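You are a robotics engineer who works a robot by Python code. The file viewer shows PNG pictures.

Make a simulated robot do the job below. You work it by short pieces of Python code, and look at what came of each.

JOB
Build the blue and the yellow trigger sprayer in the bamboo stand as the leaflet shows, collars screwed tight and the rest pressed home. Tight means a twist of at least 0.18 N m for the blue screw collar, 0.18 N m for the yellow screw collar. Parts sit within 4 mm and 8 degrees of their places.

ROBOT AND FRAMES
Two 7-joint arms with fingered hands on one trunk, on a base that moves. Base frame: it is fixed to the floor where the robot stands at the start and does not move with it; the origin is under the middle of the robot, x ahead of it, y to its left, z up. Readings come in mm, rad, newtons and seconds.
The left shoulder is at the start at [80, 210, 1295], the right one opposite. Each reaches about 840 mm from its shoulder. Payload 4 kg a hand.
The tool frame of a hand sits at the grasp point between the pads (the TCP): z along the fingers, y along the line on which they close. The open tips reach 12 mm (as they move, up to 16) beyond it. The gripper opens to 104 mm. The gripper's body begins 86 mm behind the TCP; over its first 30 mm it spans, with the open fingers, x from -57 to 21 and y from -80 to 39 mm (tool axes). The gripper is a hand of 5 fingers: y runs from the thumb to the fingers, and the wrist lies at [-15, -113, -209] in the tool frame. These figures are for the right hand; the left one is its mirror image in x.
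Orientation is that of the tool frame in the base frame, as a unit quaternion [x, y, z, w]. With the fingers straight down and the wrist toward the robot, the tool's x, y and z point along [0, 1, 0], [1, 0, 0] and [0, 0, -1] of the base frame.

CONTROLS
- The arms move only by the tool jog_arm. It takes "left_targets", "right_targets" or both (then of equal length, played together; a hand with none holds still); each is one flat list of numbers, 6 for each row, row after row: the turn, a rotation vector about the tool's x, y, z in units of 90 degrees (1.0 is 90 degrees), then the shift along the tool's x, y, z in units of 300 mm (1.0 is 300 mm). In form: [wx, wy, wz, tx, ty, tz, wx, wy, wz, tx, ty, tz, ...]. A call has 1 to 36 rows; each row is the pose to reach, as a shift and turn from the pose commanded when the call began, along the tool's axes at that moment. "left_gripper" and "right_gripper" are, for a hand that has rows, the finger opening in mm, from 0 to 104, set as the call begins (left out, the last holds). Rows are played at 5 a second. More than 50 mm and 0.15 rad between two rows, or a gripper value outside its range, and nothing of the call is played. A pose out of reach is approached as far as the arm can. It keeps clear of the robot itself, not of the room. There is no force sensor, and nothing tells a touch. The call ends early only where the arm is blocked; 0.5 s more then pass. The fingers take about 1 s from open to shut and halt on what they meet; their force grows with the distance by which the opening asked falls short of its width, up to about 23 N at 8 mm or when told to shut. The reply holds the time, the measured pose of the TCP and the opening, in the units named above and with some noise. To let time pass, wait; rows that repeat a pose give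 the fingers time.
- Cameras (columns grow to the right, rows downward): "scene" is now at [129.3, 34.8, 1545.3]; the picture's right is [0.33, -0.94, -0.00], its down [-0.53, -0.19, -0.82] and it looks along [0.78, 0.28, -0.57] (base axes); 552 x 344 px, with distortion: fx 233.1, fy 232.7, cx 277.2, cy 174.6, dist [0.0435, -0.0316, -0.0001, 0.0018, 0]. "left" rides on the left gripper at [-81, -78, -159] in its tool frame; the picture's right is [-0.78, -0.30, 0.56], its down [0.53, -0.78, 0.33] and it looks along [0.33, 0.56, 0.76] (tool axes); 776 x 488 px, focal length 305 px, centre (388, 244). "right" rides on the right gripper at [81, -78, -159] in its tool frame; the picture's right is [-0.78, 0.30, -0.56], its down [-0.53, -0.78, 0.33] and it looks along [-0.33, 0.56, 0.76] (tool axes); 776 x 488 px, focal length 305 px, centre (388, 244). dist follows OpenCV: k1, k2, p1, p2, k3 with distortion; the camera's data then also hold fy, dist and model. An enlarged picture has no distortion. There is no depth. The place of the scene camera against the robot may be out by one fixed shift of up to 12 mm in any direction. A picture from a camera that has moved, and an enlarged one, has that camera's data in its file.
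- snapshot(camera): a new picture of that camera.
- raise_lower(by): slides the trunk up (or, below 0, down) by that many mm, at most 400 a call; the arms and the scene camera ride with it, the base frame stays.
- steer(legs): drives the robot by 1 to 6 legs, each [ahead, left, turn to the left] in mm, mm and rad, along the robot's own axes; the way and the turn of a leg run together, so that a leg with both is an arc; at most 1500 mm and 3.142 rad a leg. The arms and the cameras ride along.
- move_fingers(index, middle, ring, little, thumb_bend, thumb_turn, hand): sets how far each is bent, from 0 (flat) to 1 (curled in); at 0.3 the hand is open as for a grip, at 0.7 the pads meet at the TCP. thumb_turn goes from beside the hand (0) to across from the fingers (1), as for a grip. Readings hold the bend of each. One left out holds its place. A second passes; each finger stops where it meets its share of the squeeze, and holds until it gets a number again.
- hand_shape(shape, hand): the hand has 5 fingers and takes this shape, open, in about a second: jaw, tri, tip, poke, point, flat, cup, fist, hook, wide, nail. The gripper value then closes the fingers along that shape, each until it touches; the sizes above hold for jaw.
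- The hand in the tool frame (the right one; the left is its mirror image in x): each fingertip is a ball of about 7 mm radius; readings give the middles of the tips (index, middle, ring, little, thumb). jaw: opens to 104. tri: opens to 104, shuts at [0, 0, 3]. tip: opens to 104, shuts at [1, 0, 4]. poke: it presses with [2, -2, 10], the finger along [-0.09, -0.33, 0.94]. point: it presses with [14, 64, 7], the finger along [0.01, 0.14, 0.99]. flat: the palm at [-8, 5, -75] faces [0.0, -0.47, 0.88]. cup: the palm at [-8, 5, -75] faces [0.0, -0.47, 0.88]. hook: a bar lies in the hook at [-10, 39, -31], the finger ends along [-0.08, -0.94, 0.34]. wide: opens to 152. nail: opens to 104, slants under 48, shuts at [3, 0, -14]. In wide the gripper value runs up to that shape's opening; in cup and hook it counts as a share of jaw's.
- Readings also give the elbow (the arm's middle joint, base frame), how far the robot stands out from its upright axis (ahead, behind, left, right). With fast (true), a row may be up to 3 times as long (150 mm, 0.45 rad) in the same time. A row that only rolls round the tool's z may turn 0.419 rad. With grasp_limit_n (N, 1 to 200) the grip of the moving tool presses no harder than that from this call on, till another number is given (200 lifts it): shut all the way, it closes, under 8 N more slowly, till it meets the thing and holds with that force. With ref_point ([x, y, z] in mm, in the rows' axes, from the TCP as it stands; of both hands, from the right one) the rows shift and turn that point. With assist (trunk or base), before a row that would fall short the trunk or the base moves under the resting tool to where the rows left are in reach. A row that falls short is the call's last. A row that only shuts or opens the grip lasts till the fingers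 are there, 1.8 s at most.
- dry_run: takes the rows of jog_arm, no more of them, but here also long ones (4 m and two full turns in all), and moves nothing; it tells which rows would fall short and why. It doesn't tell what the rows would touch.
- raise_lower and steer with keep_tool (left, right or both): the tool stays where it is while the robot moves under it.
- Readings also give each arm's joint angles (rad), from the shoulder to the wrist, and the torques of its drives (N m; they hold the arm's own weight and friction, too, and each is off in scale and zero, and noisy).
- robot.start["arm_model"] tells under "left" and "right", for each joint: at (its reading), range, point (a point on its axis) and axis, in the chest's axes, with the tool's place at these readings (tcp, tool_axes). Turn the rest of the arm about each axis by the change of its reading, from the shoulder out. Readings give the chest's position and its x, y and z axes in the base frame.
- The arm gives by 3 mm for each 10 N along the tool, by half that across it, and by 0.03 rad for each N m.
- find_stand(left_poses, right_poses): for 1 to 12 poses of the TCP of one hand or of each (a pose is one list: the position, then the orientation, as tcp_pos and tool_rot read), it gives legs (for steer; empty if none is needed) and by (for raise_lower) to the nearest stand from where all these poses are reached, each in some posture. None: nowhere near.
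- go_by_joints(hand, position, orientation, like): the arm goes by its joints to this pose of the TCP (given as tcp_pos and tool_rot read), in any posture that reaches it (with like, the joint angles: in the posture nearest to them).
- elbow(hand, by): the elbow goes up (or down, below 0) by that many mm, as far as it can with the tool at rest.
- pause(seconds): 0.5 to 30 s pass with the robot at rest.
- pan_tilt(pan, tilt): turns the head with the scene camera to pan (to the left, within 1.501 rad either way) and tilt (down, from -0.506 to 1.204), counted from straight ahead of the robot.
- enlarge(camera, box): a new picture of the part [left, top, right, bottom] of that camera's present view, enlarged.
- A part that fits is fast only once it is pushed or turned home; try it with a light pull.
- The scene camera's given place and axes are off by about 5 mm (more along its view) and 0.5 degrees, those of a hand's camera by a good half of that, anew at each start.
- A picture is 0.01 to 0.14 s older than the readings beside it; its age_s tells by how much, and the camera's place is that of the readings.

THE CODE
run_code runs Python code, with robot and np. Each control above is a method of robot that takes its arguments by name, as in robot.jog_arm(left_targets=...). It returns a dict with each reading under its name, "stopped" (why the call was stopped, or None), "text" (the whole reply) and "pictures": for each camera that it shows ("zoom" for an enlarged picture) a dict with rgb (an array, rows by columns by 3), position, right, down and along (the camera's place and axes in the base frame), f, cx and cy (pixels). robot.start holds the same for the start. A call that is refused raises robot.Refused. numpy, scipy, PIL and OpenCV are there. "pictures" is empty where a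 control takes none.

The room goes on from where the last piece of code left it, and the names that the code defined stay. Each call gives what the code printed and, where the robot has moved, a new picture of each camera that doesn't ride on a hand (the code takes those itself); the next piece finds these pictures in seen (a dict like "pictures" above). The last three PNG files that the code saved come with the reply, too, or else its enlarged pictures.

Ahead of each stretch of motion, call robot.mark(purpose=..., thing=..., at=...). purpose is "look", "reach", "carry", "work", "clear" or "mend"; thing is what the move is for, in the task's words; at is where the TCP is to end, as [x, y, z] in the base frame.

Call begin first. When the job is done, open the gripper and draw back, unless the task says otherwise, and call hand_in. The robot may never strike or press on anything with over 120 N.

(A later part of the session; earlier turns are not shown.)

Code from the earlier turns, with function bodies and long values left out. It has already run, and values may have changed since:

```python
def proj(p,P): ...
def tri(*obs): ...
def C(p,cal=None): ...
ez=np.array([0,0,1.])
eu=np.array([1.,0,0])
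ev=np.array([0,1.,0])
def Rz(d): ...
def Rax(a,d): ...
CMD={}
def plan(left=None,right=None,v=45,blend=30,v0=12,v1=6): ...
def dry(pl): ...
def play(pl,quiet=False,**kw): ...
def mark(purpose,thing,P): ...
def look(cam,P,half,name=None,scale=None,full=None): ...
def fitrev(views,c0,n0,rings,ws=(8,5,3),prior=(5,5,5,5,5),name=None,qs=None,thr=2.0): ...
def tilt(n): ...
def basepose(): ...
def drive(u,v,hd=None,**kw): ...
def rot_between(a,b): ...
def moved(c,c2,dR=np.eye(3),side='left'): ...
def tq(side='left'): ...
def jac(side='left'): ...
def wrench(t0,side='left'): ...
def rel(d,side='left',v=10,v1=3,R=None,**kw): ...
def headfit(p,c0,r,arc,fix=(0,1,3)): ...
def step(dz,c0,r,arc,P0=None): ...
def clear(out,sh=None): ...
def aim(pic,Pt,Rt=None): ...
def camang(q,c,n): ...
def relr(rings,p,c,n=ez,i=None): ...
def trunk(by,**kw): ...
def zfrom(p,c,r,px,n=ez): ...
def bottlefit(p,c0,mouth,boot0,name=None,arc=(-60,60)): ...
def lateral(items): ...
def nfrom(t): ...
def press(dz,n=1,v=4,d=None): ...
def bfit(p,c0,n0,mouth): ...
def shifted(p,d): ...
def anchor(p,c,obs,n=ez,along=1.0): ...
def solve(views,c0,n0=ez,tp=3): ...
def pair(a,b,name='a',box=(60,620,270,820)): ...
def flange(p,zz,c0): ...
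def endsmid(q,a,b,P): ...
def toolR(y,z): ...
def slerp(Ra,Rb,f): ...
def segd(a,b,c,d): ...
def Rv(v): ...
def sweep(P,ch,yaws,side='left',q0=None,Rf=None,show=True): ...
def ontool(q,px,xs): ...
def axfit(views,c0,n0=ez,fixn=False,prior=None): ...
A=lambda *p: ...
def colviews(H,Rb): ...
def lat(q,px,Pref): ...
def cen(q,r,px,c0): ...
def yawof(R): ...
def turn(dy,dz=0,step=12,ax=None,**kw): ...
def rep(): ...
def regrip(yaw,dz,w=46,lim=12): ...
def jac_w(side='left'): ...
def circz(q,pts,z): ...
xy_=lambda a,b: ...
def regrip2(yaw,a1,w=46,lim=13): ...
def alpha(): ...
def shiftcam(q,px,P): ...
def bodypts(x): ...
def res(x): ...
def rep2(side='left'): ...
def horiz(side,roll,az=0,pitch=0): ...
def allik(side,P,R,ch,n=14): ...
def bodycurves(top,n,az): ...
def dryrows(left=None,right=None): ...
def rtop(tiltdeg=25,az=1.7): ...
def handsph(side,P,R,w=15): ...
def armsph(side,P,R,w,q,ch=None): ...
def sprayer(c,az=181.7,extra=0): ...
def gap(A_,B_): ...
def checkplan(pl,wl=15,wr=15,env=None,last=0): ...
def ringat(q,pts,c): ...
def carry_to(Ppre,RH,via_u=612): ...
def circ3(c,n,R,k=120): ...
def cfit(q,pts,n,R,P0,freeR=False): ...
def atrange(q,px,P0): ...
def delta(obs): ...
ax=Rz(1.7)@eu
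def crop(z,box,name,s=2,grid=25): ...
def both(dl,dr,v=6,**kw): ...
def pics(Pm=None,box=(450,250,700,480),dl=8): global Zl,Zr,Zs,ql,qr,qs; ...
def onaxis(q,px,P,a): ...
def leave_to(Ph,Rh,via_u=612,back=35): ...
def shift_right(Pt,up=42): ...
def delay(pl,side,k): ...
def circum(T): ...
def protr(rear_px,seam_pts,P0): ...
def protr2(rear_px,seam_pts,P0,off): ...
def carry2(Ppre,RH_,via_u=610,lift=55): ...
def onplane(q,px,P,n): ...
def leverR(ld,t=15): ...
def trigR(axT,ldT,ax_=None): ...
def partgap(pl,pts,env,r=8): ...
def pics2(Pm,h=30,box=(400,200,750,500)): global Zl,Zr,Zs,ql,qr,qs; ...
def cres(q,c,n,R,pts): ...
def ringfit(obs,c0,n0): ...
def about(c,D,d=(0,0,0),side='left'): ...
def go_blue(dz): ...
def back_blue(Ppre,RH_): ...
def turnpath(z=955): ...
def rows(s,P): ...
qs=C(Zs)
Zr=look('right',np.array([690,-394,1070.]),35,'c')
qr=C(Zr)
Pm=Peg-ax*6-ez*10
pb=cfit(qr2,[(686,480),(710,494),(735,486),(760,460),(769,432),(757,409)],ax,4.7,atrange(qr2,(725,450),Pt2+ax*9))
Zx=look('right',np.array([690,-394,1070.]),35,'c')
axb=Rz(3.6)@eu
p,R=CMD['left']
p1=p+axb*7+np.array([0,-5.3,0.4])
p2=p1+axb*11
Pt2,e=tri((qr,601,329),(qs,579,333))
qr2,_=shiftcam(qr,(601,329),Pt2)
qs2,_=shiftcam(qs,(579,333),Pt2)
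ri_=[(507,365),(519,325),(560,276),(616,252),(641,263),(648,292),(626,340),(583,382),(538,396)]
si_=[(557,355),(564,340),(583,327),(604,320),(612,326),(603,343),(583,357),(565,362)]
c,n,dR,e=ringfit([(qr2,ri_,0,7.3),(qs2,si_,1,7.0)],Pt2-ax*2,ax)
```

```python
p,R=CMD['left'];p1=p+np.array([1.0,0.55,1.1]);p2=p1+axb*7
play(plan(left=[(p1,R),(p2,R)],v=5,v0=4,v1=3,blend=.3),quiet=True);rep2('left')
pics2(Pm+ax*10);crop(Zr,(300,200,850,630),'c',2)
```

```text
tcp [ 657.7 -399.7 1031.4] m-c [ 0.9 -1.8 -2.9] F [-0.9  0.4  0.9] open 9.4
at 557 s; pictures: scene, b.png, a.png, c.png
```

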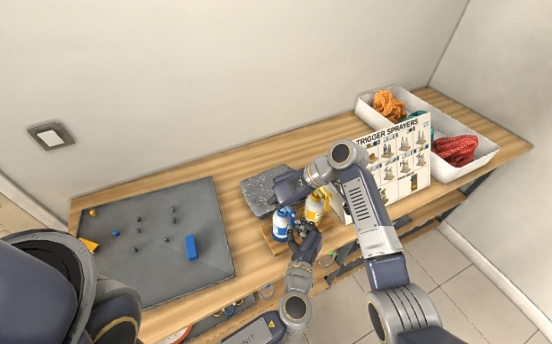

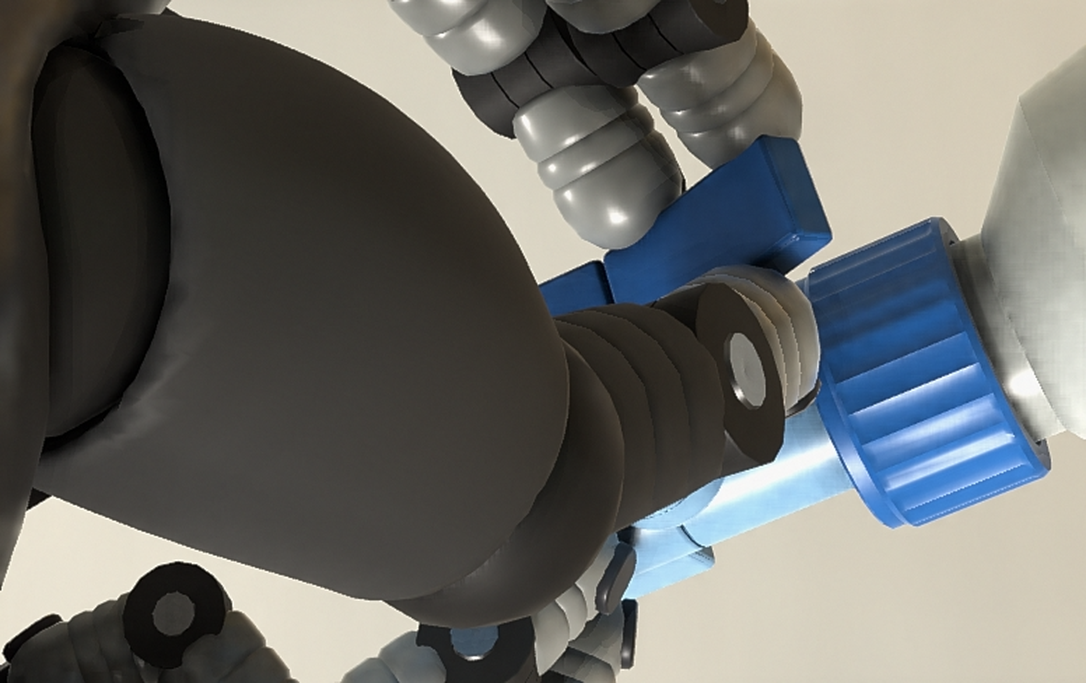

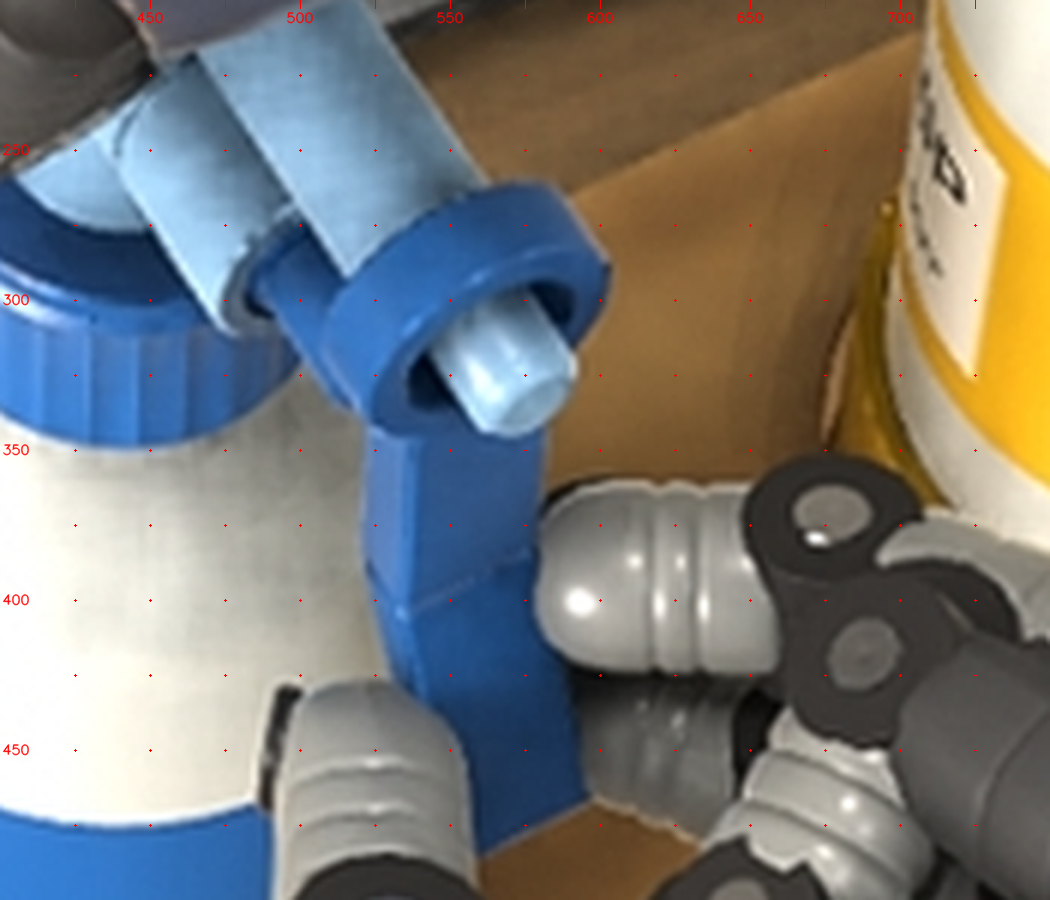

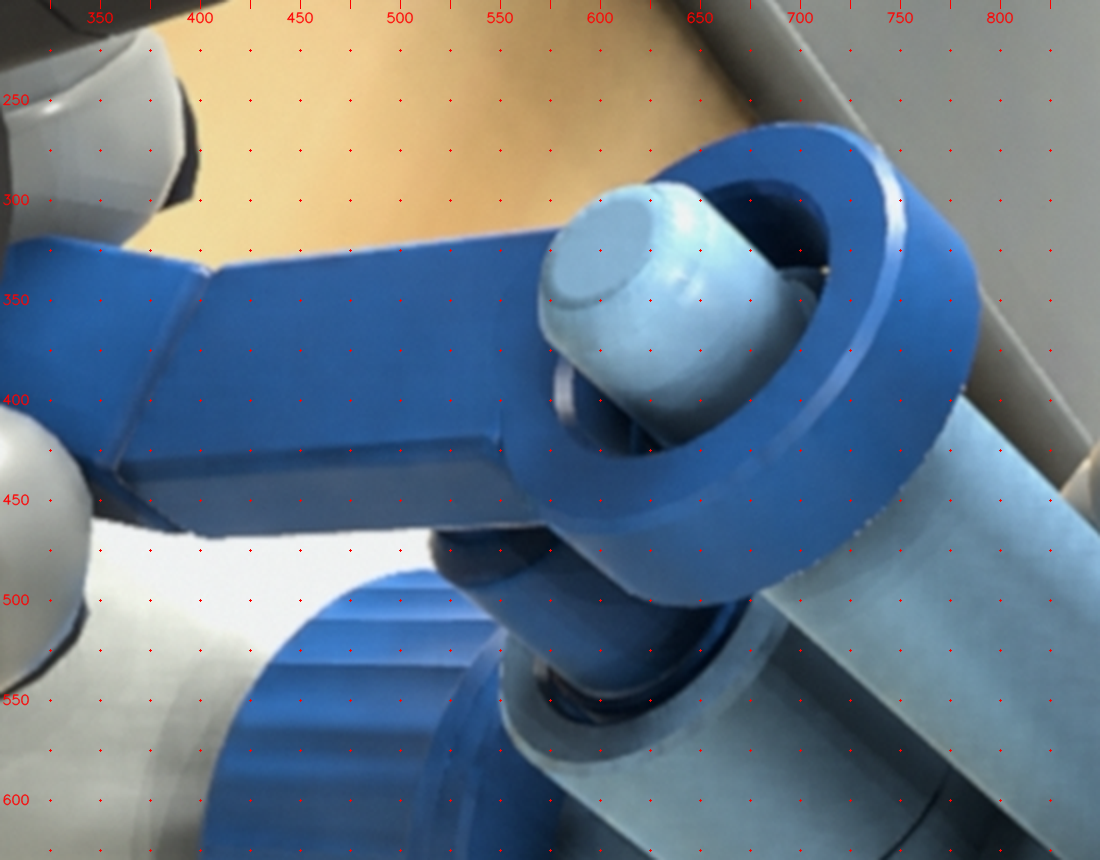

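```python
rel(axb*4,v=6,v1=3,quiet=True);rep2('left')
pics2(Pm+ax*10);crop(Zr,(300,200,850,630),'a',2);Zr_a=Zr
pc=np.array([674,-396.5,1057.])
p1,R1=about(pc,Rax(ev,2.0),axb*7)
p2,R2=CMD['right']
play(plan(left=[(p1,R1)],right=[(p2-axb*4,R2)],v=5,v0=4,v1=3),quiet=True,grasp_limit_n=18)
rep2('left');rep2('right')
Zr=look('right',Pm+ax*10,30,None);crop(Zr,(300,200,850,630),'c',2);Zr_b=Zr
```

```text
tcp [ 660.8 -401.3 1030.8] m-c [ 0.  -3.6 -3.5] F [-0.6  0.7  1.2] open 9.5
tcp [ 664.9 -400.2 1031.1] m-c [-1.9 -2.9 -3.7] F [ 3.5 -0.4  2.1] open 8.7
tcp [ 710.6 -394.6 1079.8] m-c [-0.9  0.8  2.4] F [-2.   0.1 -3.8] open 11.2
at 558 s; pictures: scene, b.png, a.png, c.png
```

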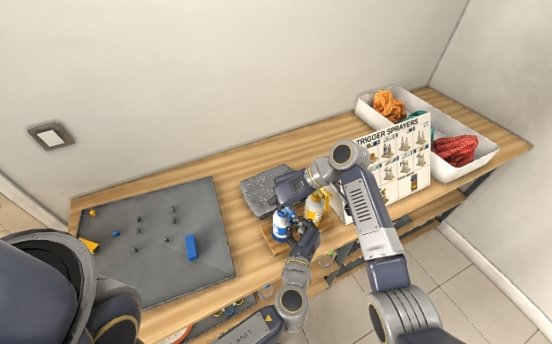

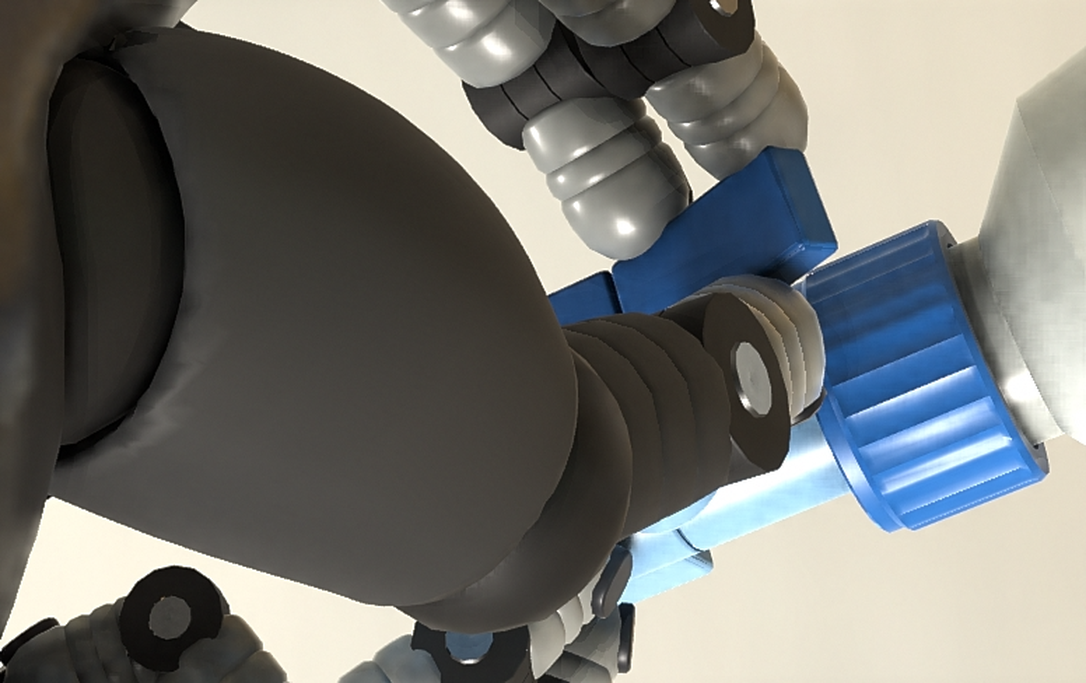

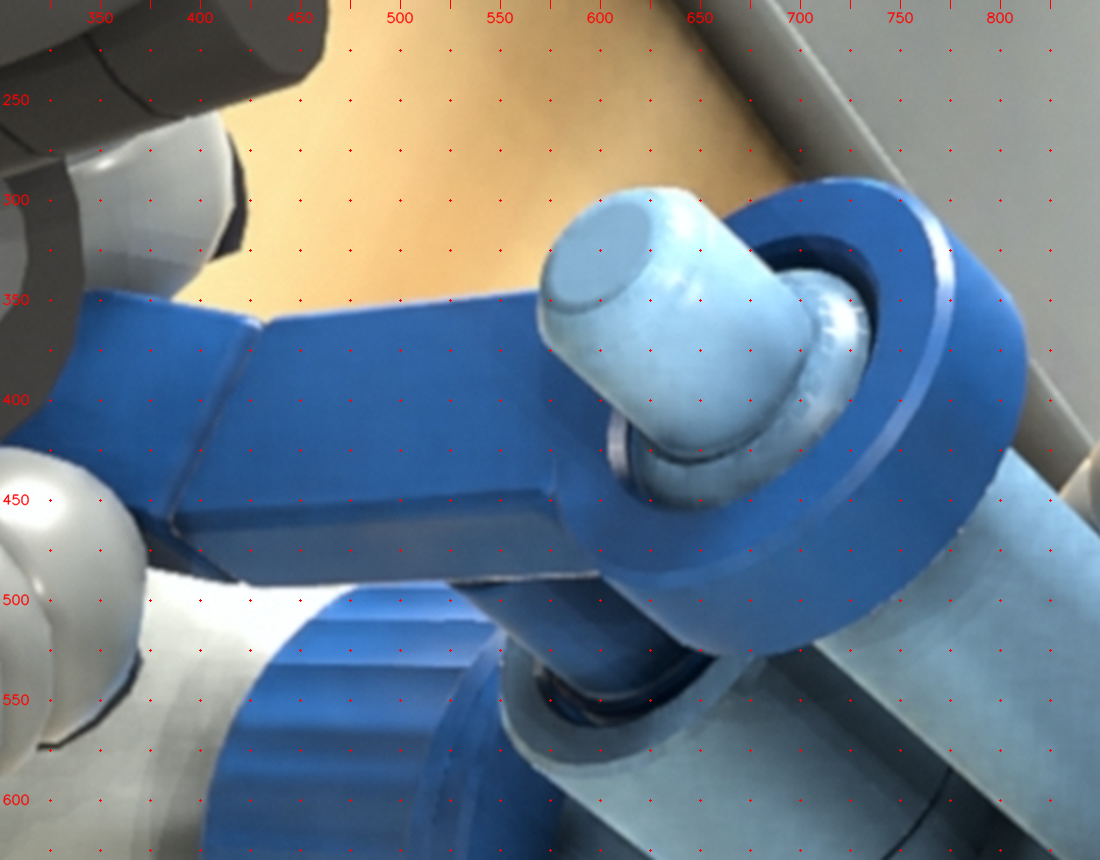

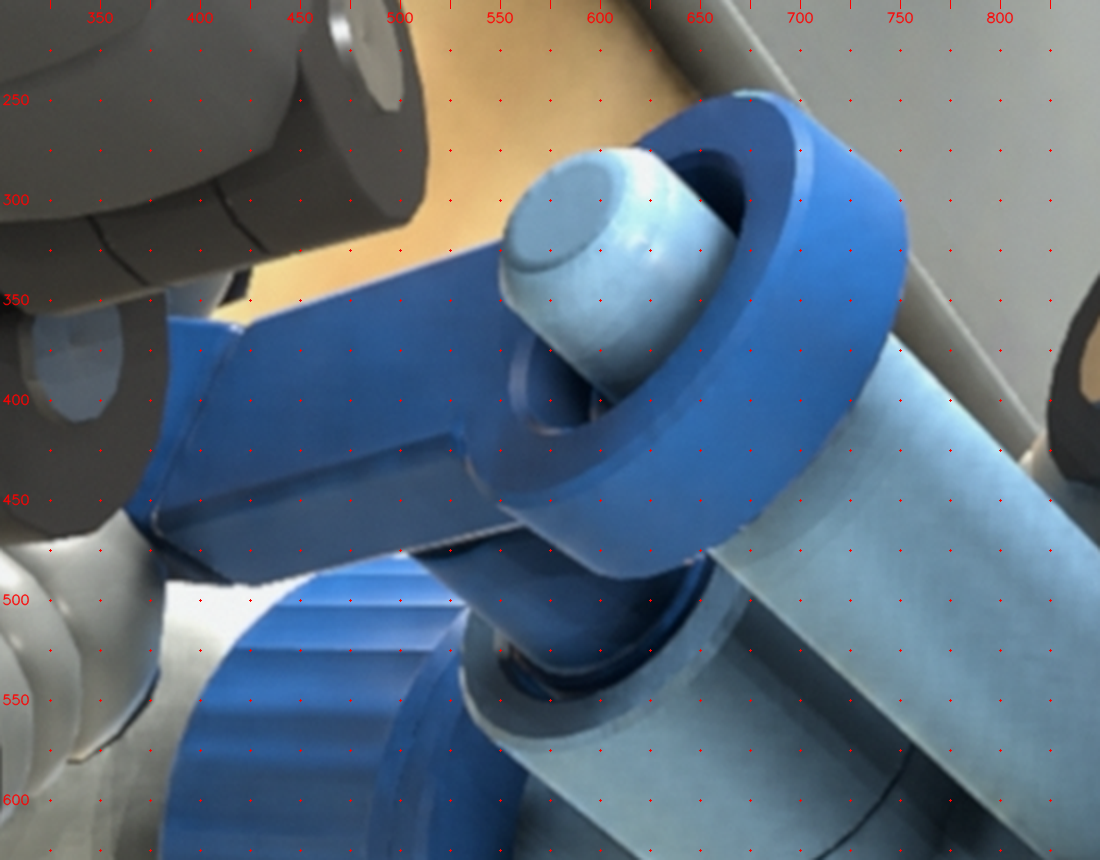

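```python
pics2(Pm+ax*10);crop(Zr,(300,200,850,630),'c',2)
```

```text
at 558 s; pictures: b.png, a.png, c.png
```

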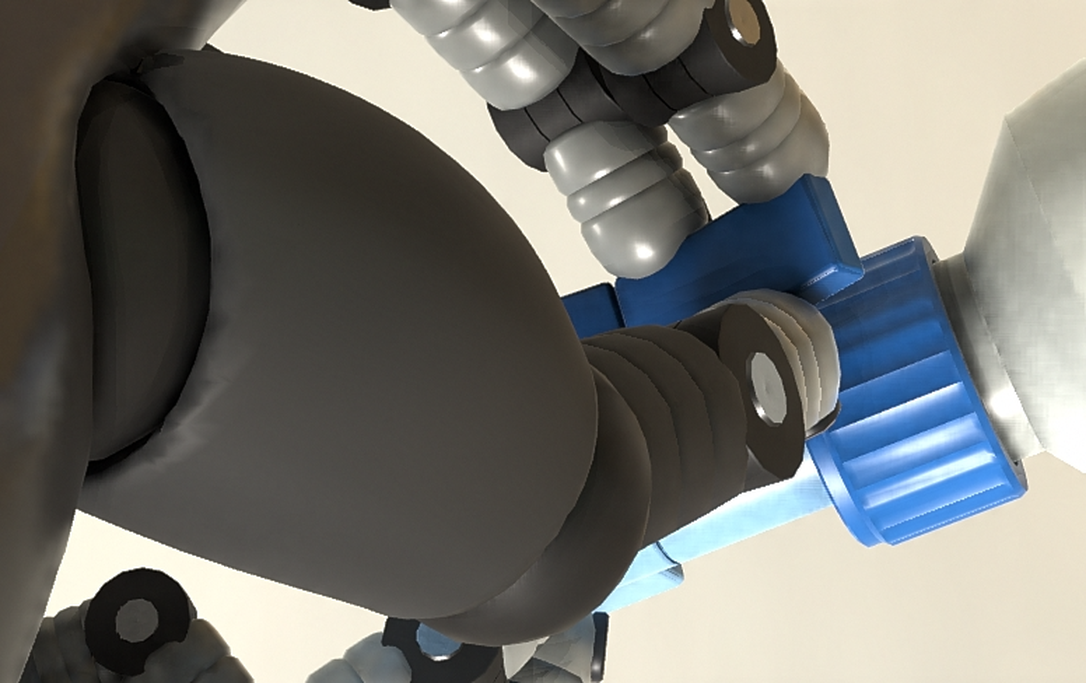

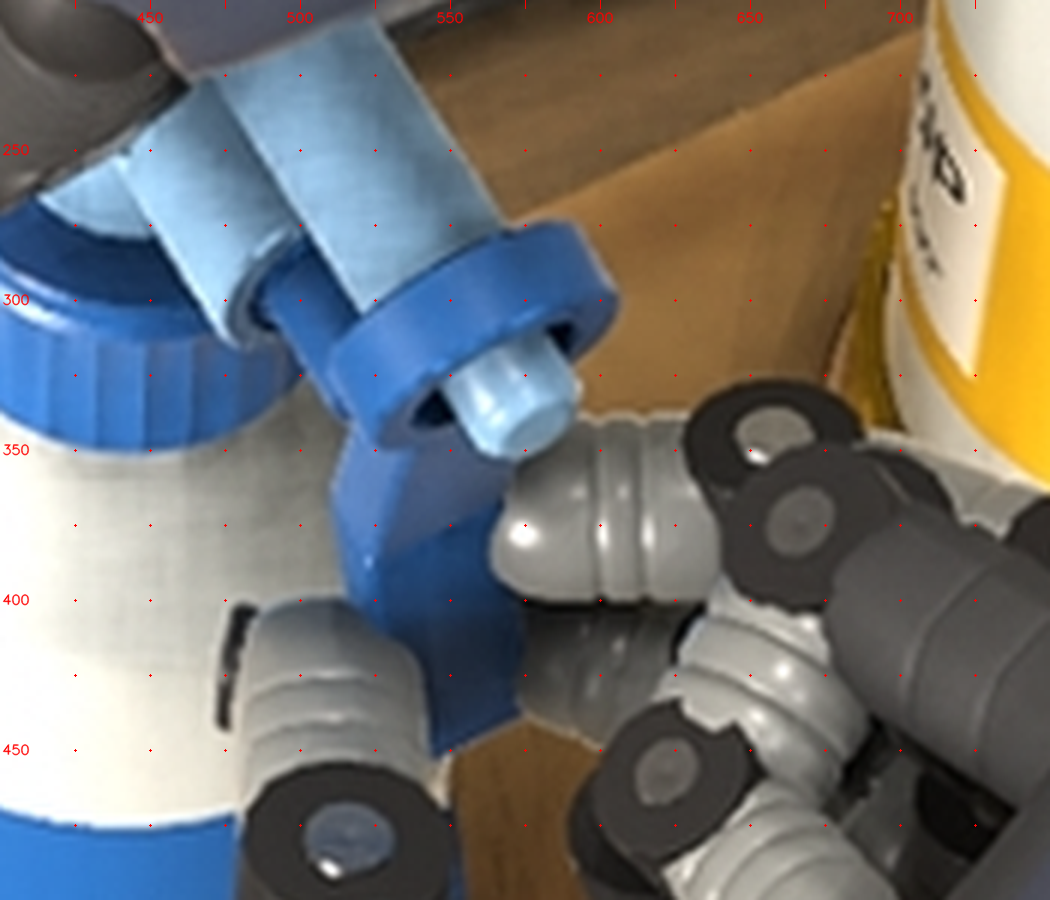

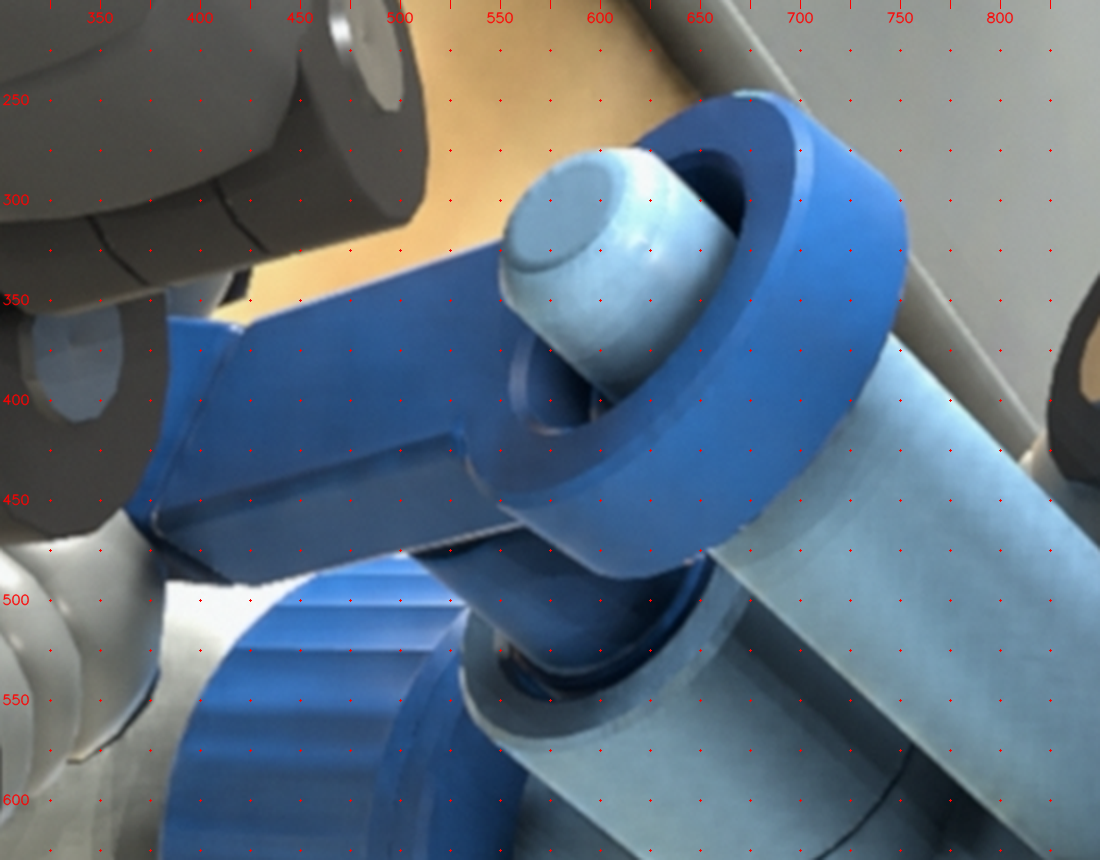

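```python
Pt2,e=tri((qr,580,308),(qs,578,343));print(Pt2,e)
rc=tri((qr,614,346),(qs,564,324));bc=tri((qr,398,413),(qs,545,378));print(rc[0]-Pt2,bc[0]-rc[0],rc[1],bc[1])
lv=bc[0]-rc[0];tilt_=np.degrees(np.arctan2(lv@axb,-lv[2]));print(tilt_)
pc=Pt2+axb*17.6-ez*26
mark('mend','blue trigger',CMD['left'][0]-axb*8)
p1,R1=about(pc,Rax(Rz(3.6)@ev,tilt_*0.5),-axb*1.5);pA,RA=about(pc,Rax(Rz(3.6)@ev,tilt_+1.0),-axb*2.0)
p2,R2=CMD['right']
pl=plan(left=[(p1,R1),(pA,RA)],right=[(p2+axb*2.5,R2)],v=12,v0=6,v1=4,blend=1);print(len(pl['left']));dry(pl)
```

```text
[ 654.53 -397.1  1079.37] [0.2, 0.2]
[ 5.91  0.27 -0.76] [  7.2   -0.61 -34.57] [0.3, 0.3] [0.1, 0.1]
11.676194973525579
7
7 rows; every row is in reach
left fingertips at the last pose, as now bent (base frame): [[713.0, -310.0, 1025.0], [719.0, -309.0, 1041.0], [666.0, -302.0, 1087.0], [667.0, -299.0, 1100.0], [713.0, -288.0, 1033.0]]
right fingertips at the last pose, as now bent (base frame): [[756.0, -281.0, 1071.0], [770.0, -272.0, 1079.0], [758.0, -292.0, 1149.0], [767.0, -292.0, 1158.0], [767.0, -302.0, 1076.0]]
at 558 s; pictures: scene
```

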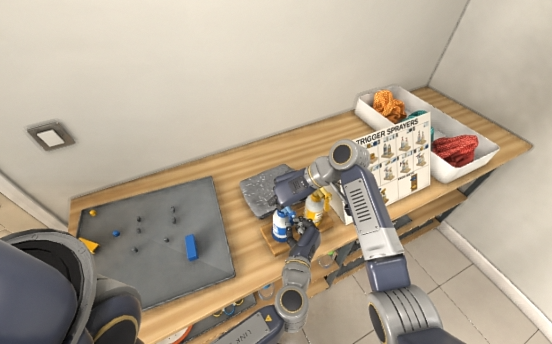

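```python
play(pl,quiet=True);rep2('left');rep2('right')
pics2(Pm+ax*10);crop(Zr,(300,200,850,630),'c',2)
```

```text
tcp [ 660.5 -401.5 1033.8] m-c [ 0.3 -3.9 -3.2] F [ 0.7 -3.4  2.1] open 7.7
tcp [ 712.7 -395.2 1080.2] m-c [-1.3  0.1  2.8] F [-0.1  1.  -3.5] open 10.6
at 560 s; pictures: scene, b.png, a.png, c.png
```

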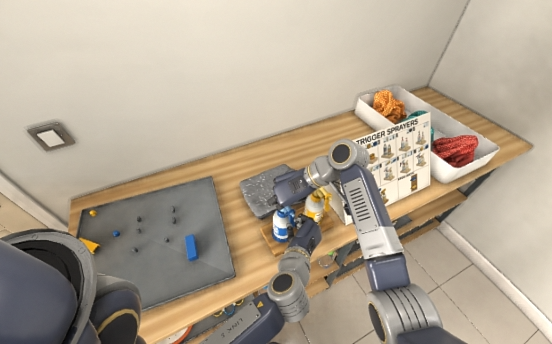

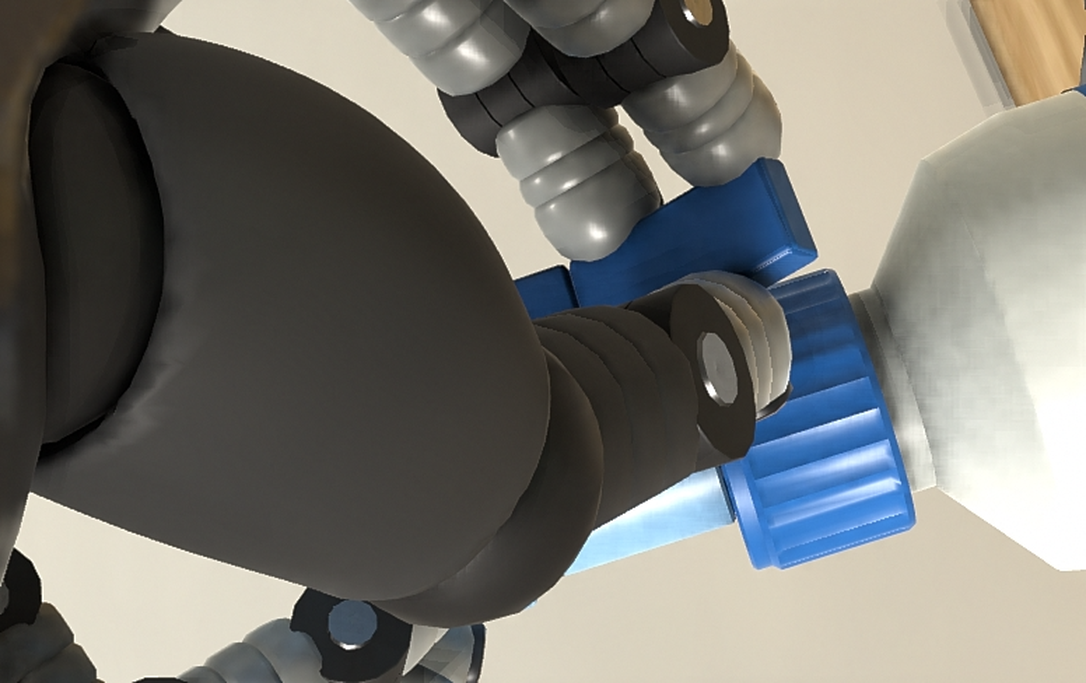

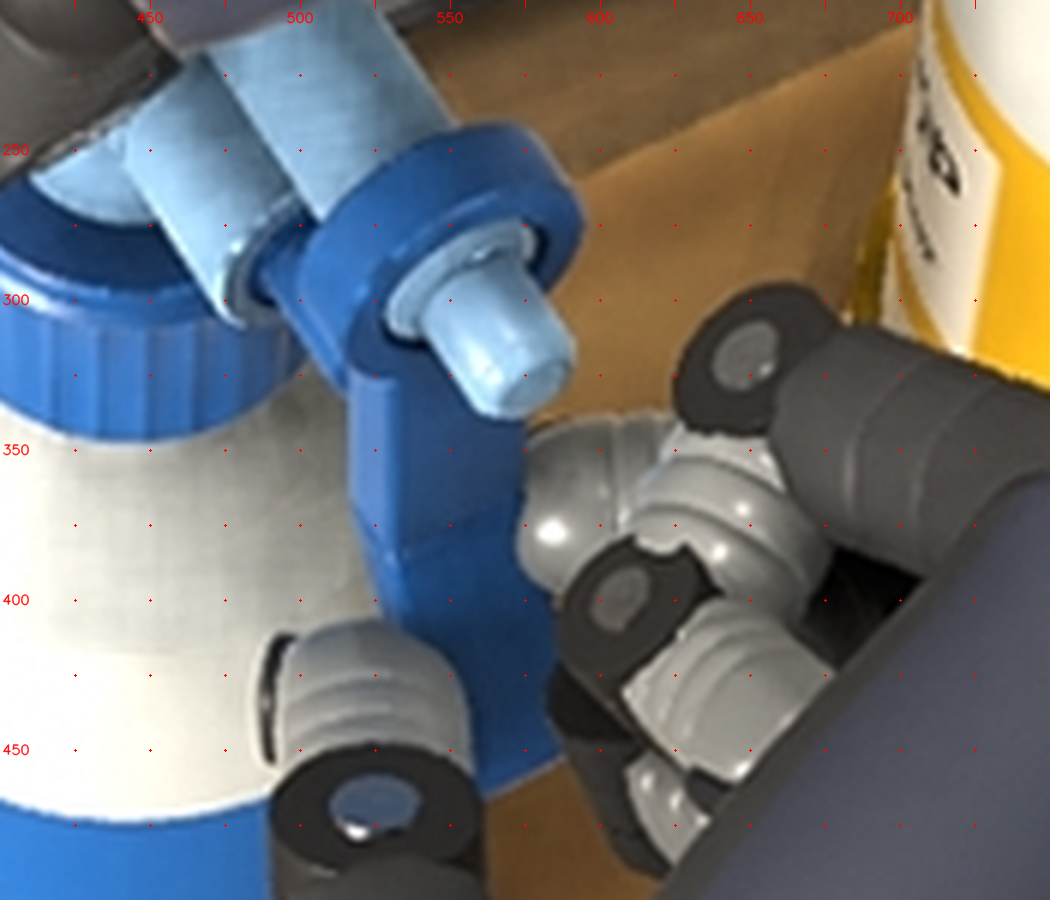

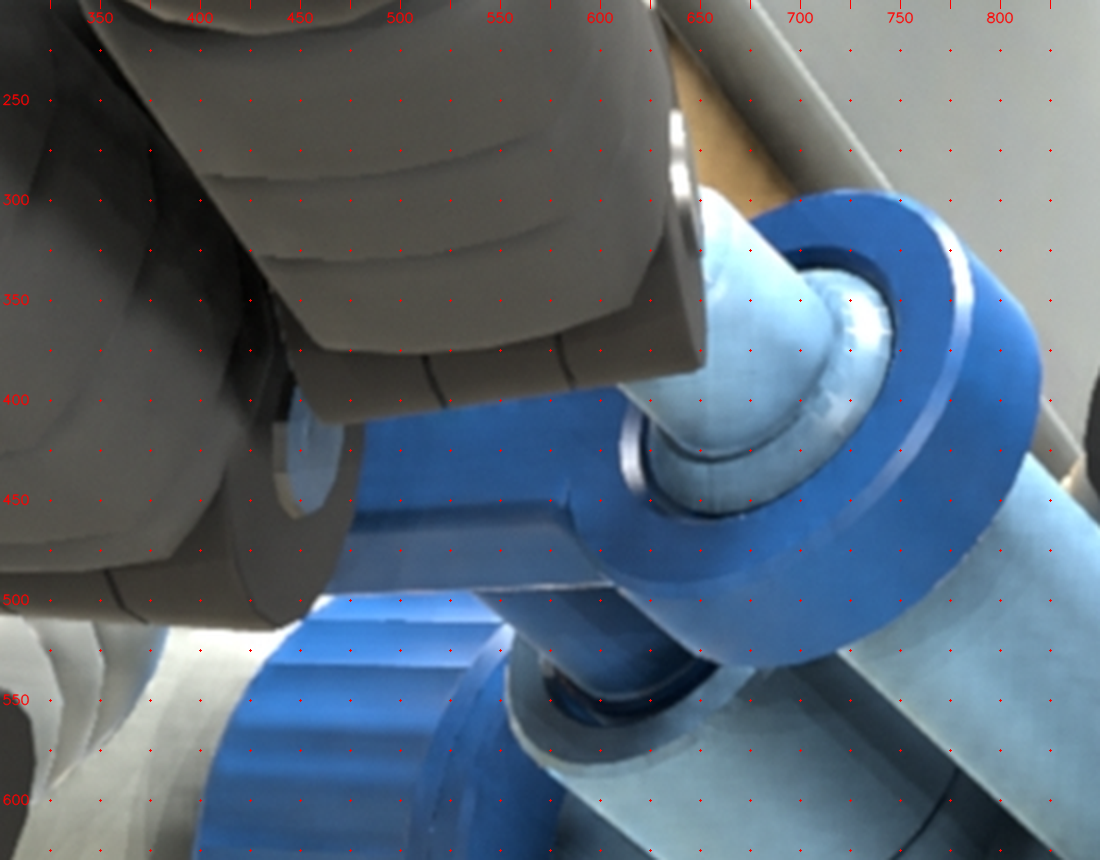

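```python
mark('work','blue trigger',CMD['left'][0]+axb*3)
p1,R1=about(pc+axb*1.5,Rax(Rz(3.6)@ev,3.0),axb*4+np.array([0,0.8,-1.2]))
p2,R2=CMD['right']
play(plan(left=[(p1,R1)],right=[(p2-axb*2.5,R2)],v=5,v0=4,v1=3),quiet=True)
rep2('left');rep2('right')
pics2(Pm+ax*10);crop(Zr,(300,200,850,630),'c',2)
```

```text
tcp [ 661.3 -400.9 1033.5] m-c [-1.9 -4.2 -3. ] F [ 5.7 -2.2  1.5] open 7.8
tcp [ 709.6 -394.7 1079.6] m-c [-2.   0.8  2.2] F [-2.6 -0.3 -4.9] open 10.6
at 561 s; pictures: scene, b.png, a.png, c.png
```

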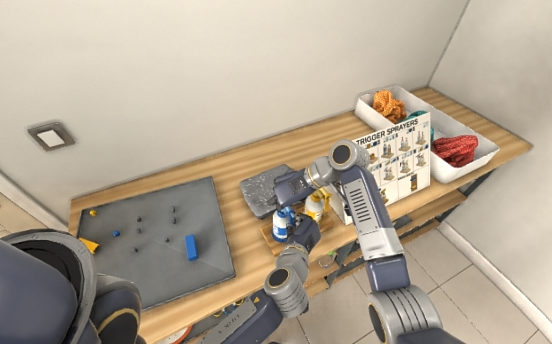

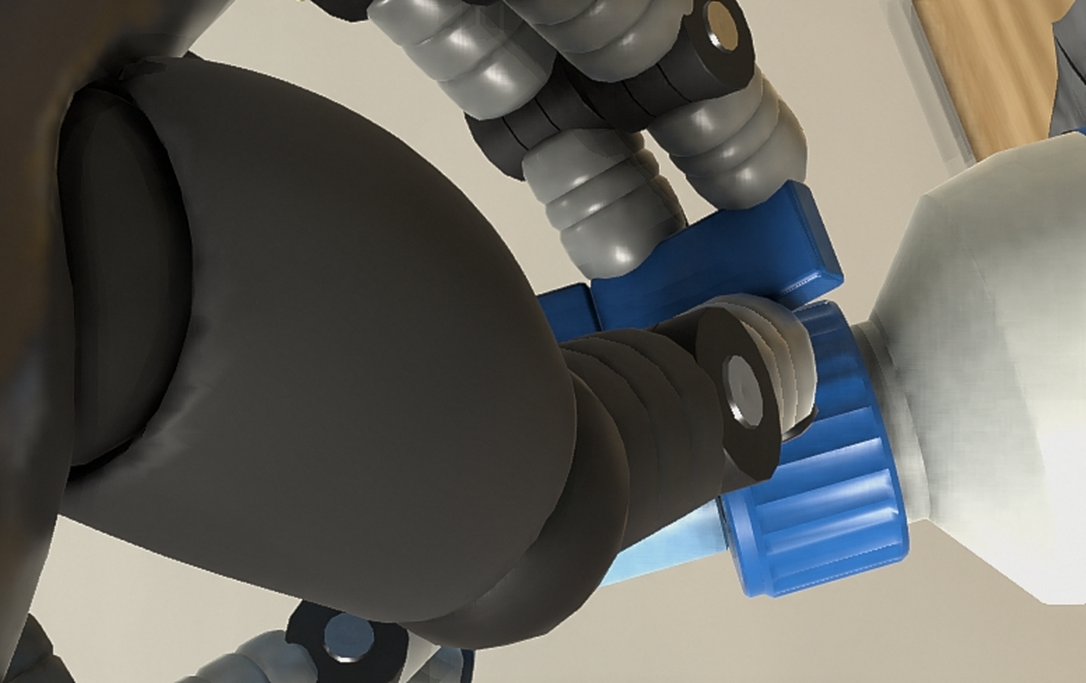

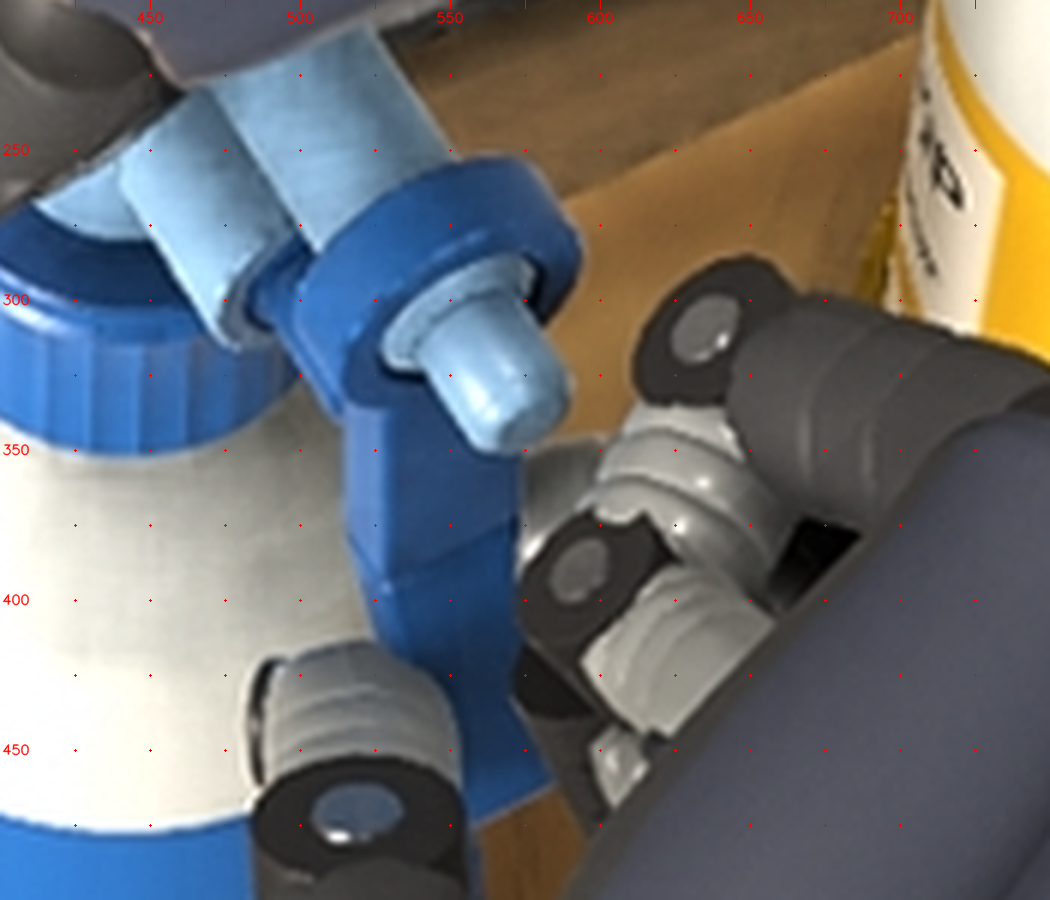

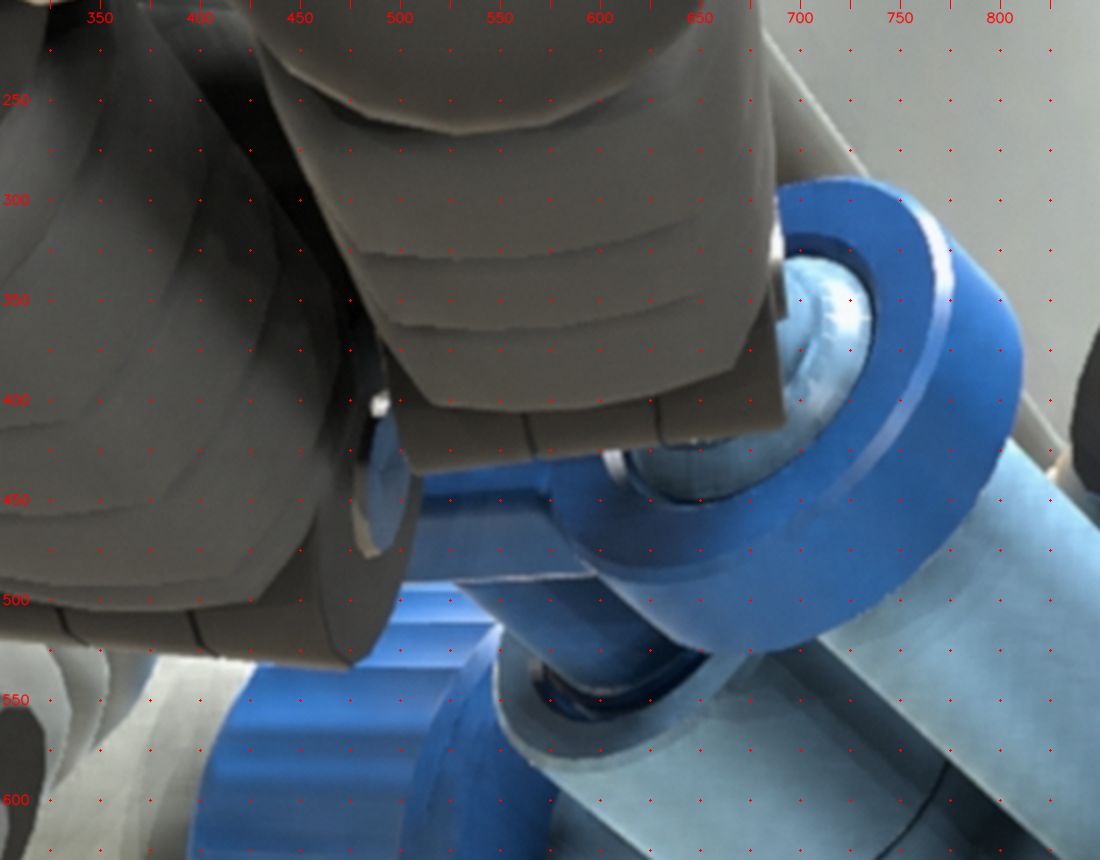

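```python
both(axb*3.5,-axb*2,v=5)
rep2('left');rep2('right')
pics2(Pm+ax*10);crop(Zr,(300,200,850,630),'c',2)
```

```text
tcp [ 662.3 -400.3 1034.6] m-c [-4.4 -3.8 -1.9] F [ 9.3 -1.   2.5] open 7.9
tcp [ 710.7 -395.3 1079.6] m-c [1.2 0.2 2.2] F [-6.  -0.9 -3.7] open 10.7
at 562 s; pictures: scene, b.png, a.png, c.png
```

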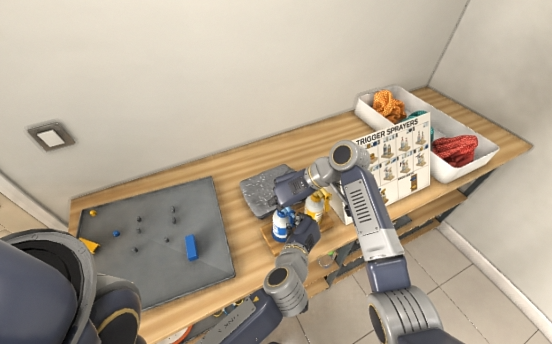

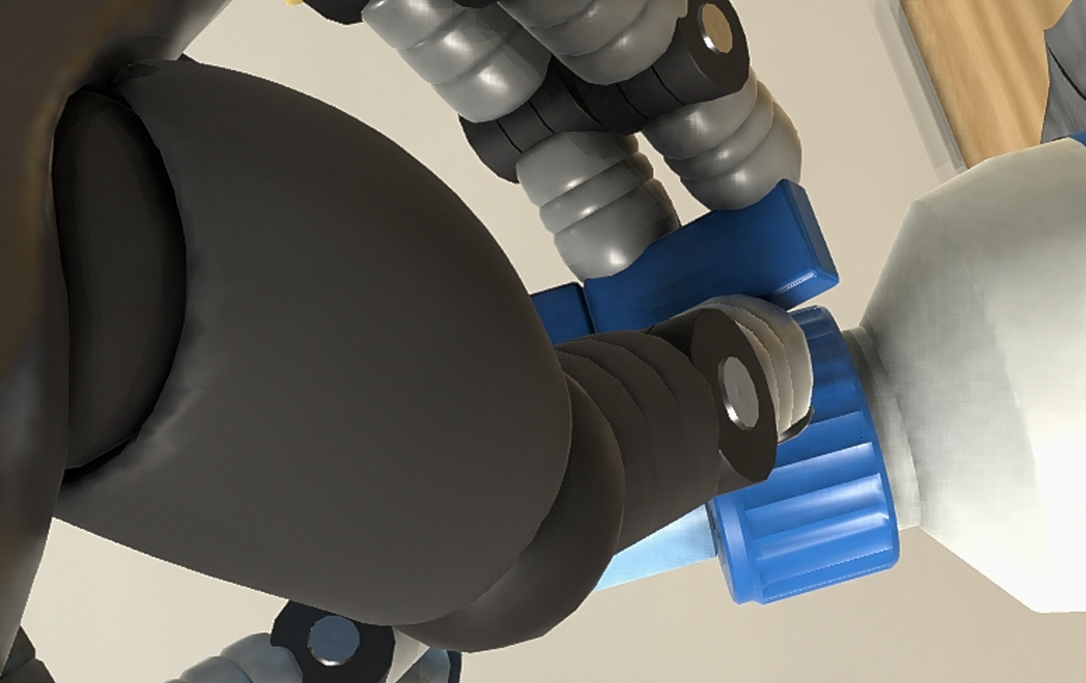

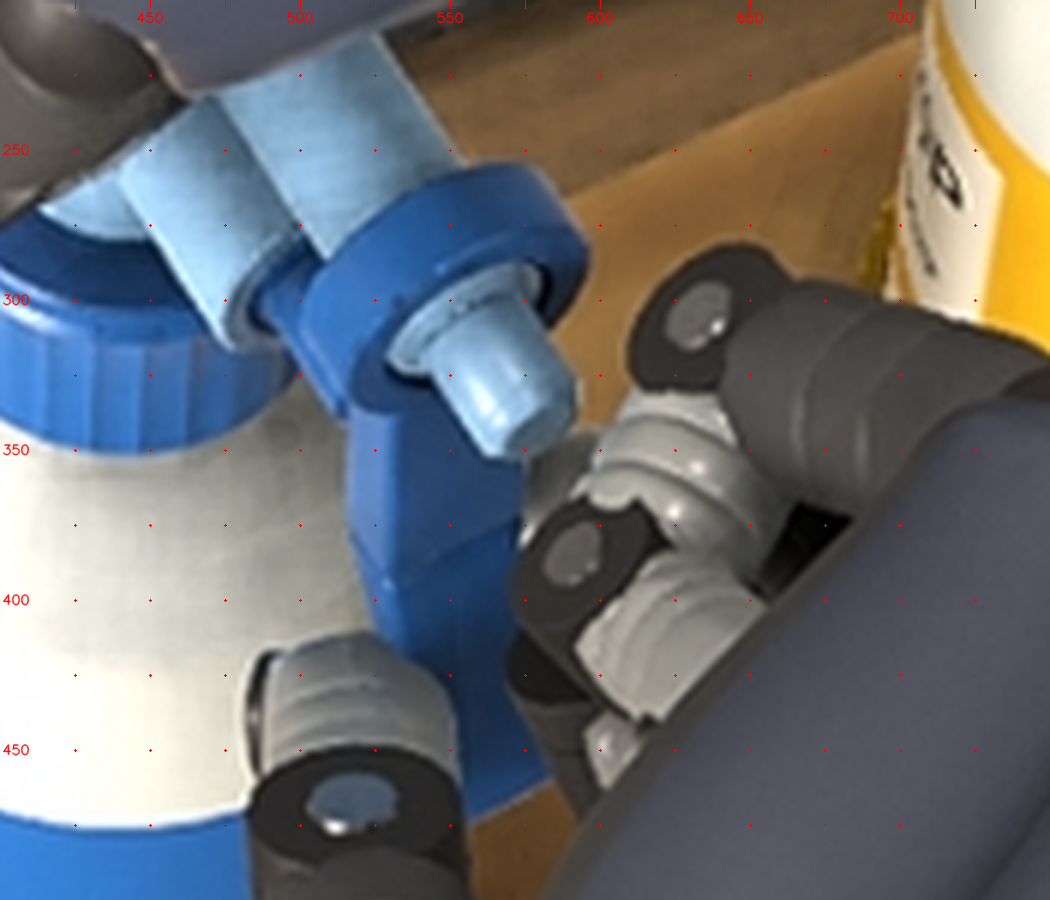

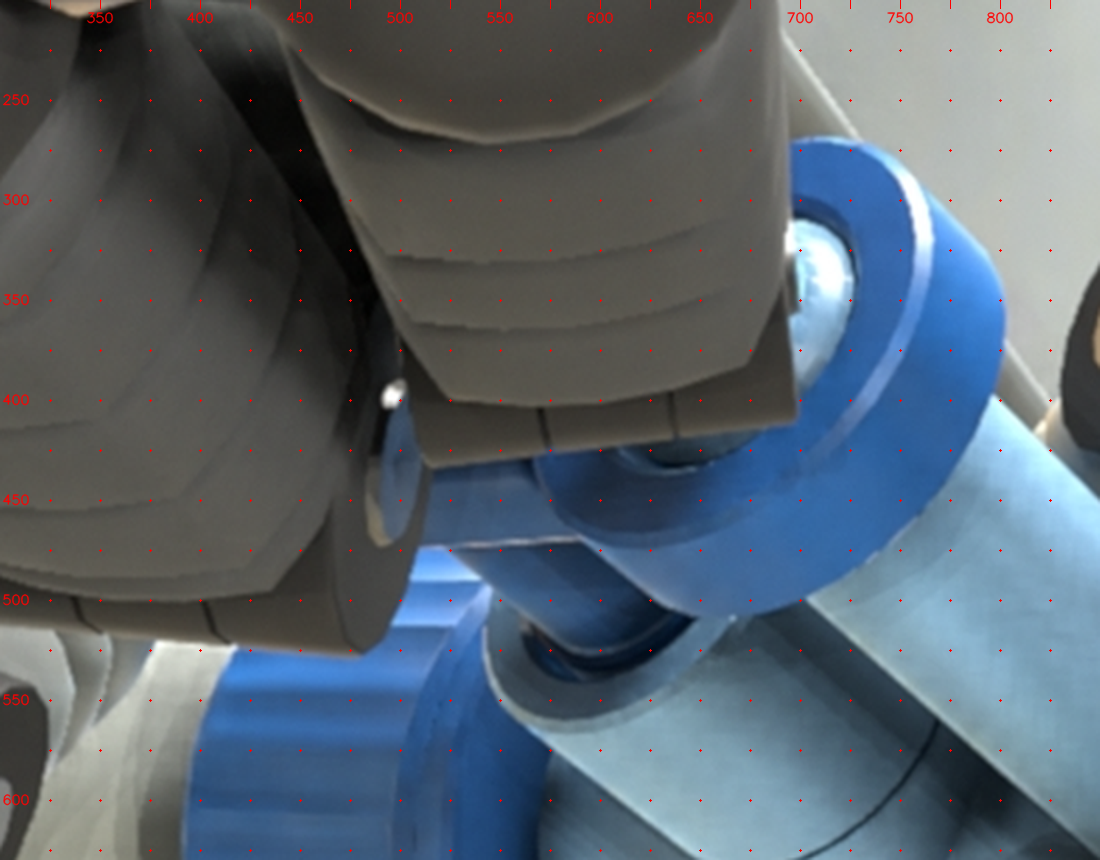

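```python
p1,R1=about(pc+axb*1.5,Rax(Rz(3.6)@ev,-4.0),-axb*12)
p2,R2=CMD['right']
play(plan(left=[(p1,R1)],right=[(p2+axb*8.5,R2)],v=8,v0=4,v1=3),quiet=True)
rep2('left');rep2('right')
pics2(Pm+ax*10);crop(Zr,(300,200,850,630),'c',2)
```

```text
tcp [ 658.9 -399.4 1033. ] m-c [ 3.  -2.3 -2.7] F [-4.8 -1.5  1.5] open 7.1
tcp [ 714.2 -394.2 1078.6] m-c [-3.8  0.8  1.2] F [ 2.3  0.7 -2.4] open 11.5
at 563 s; pictures: scene, b.png, a.png, c.png
```

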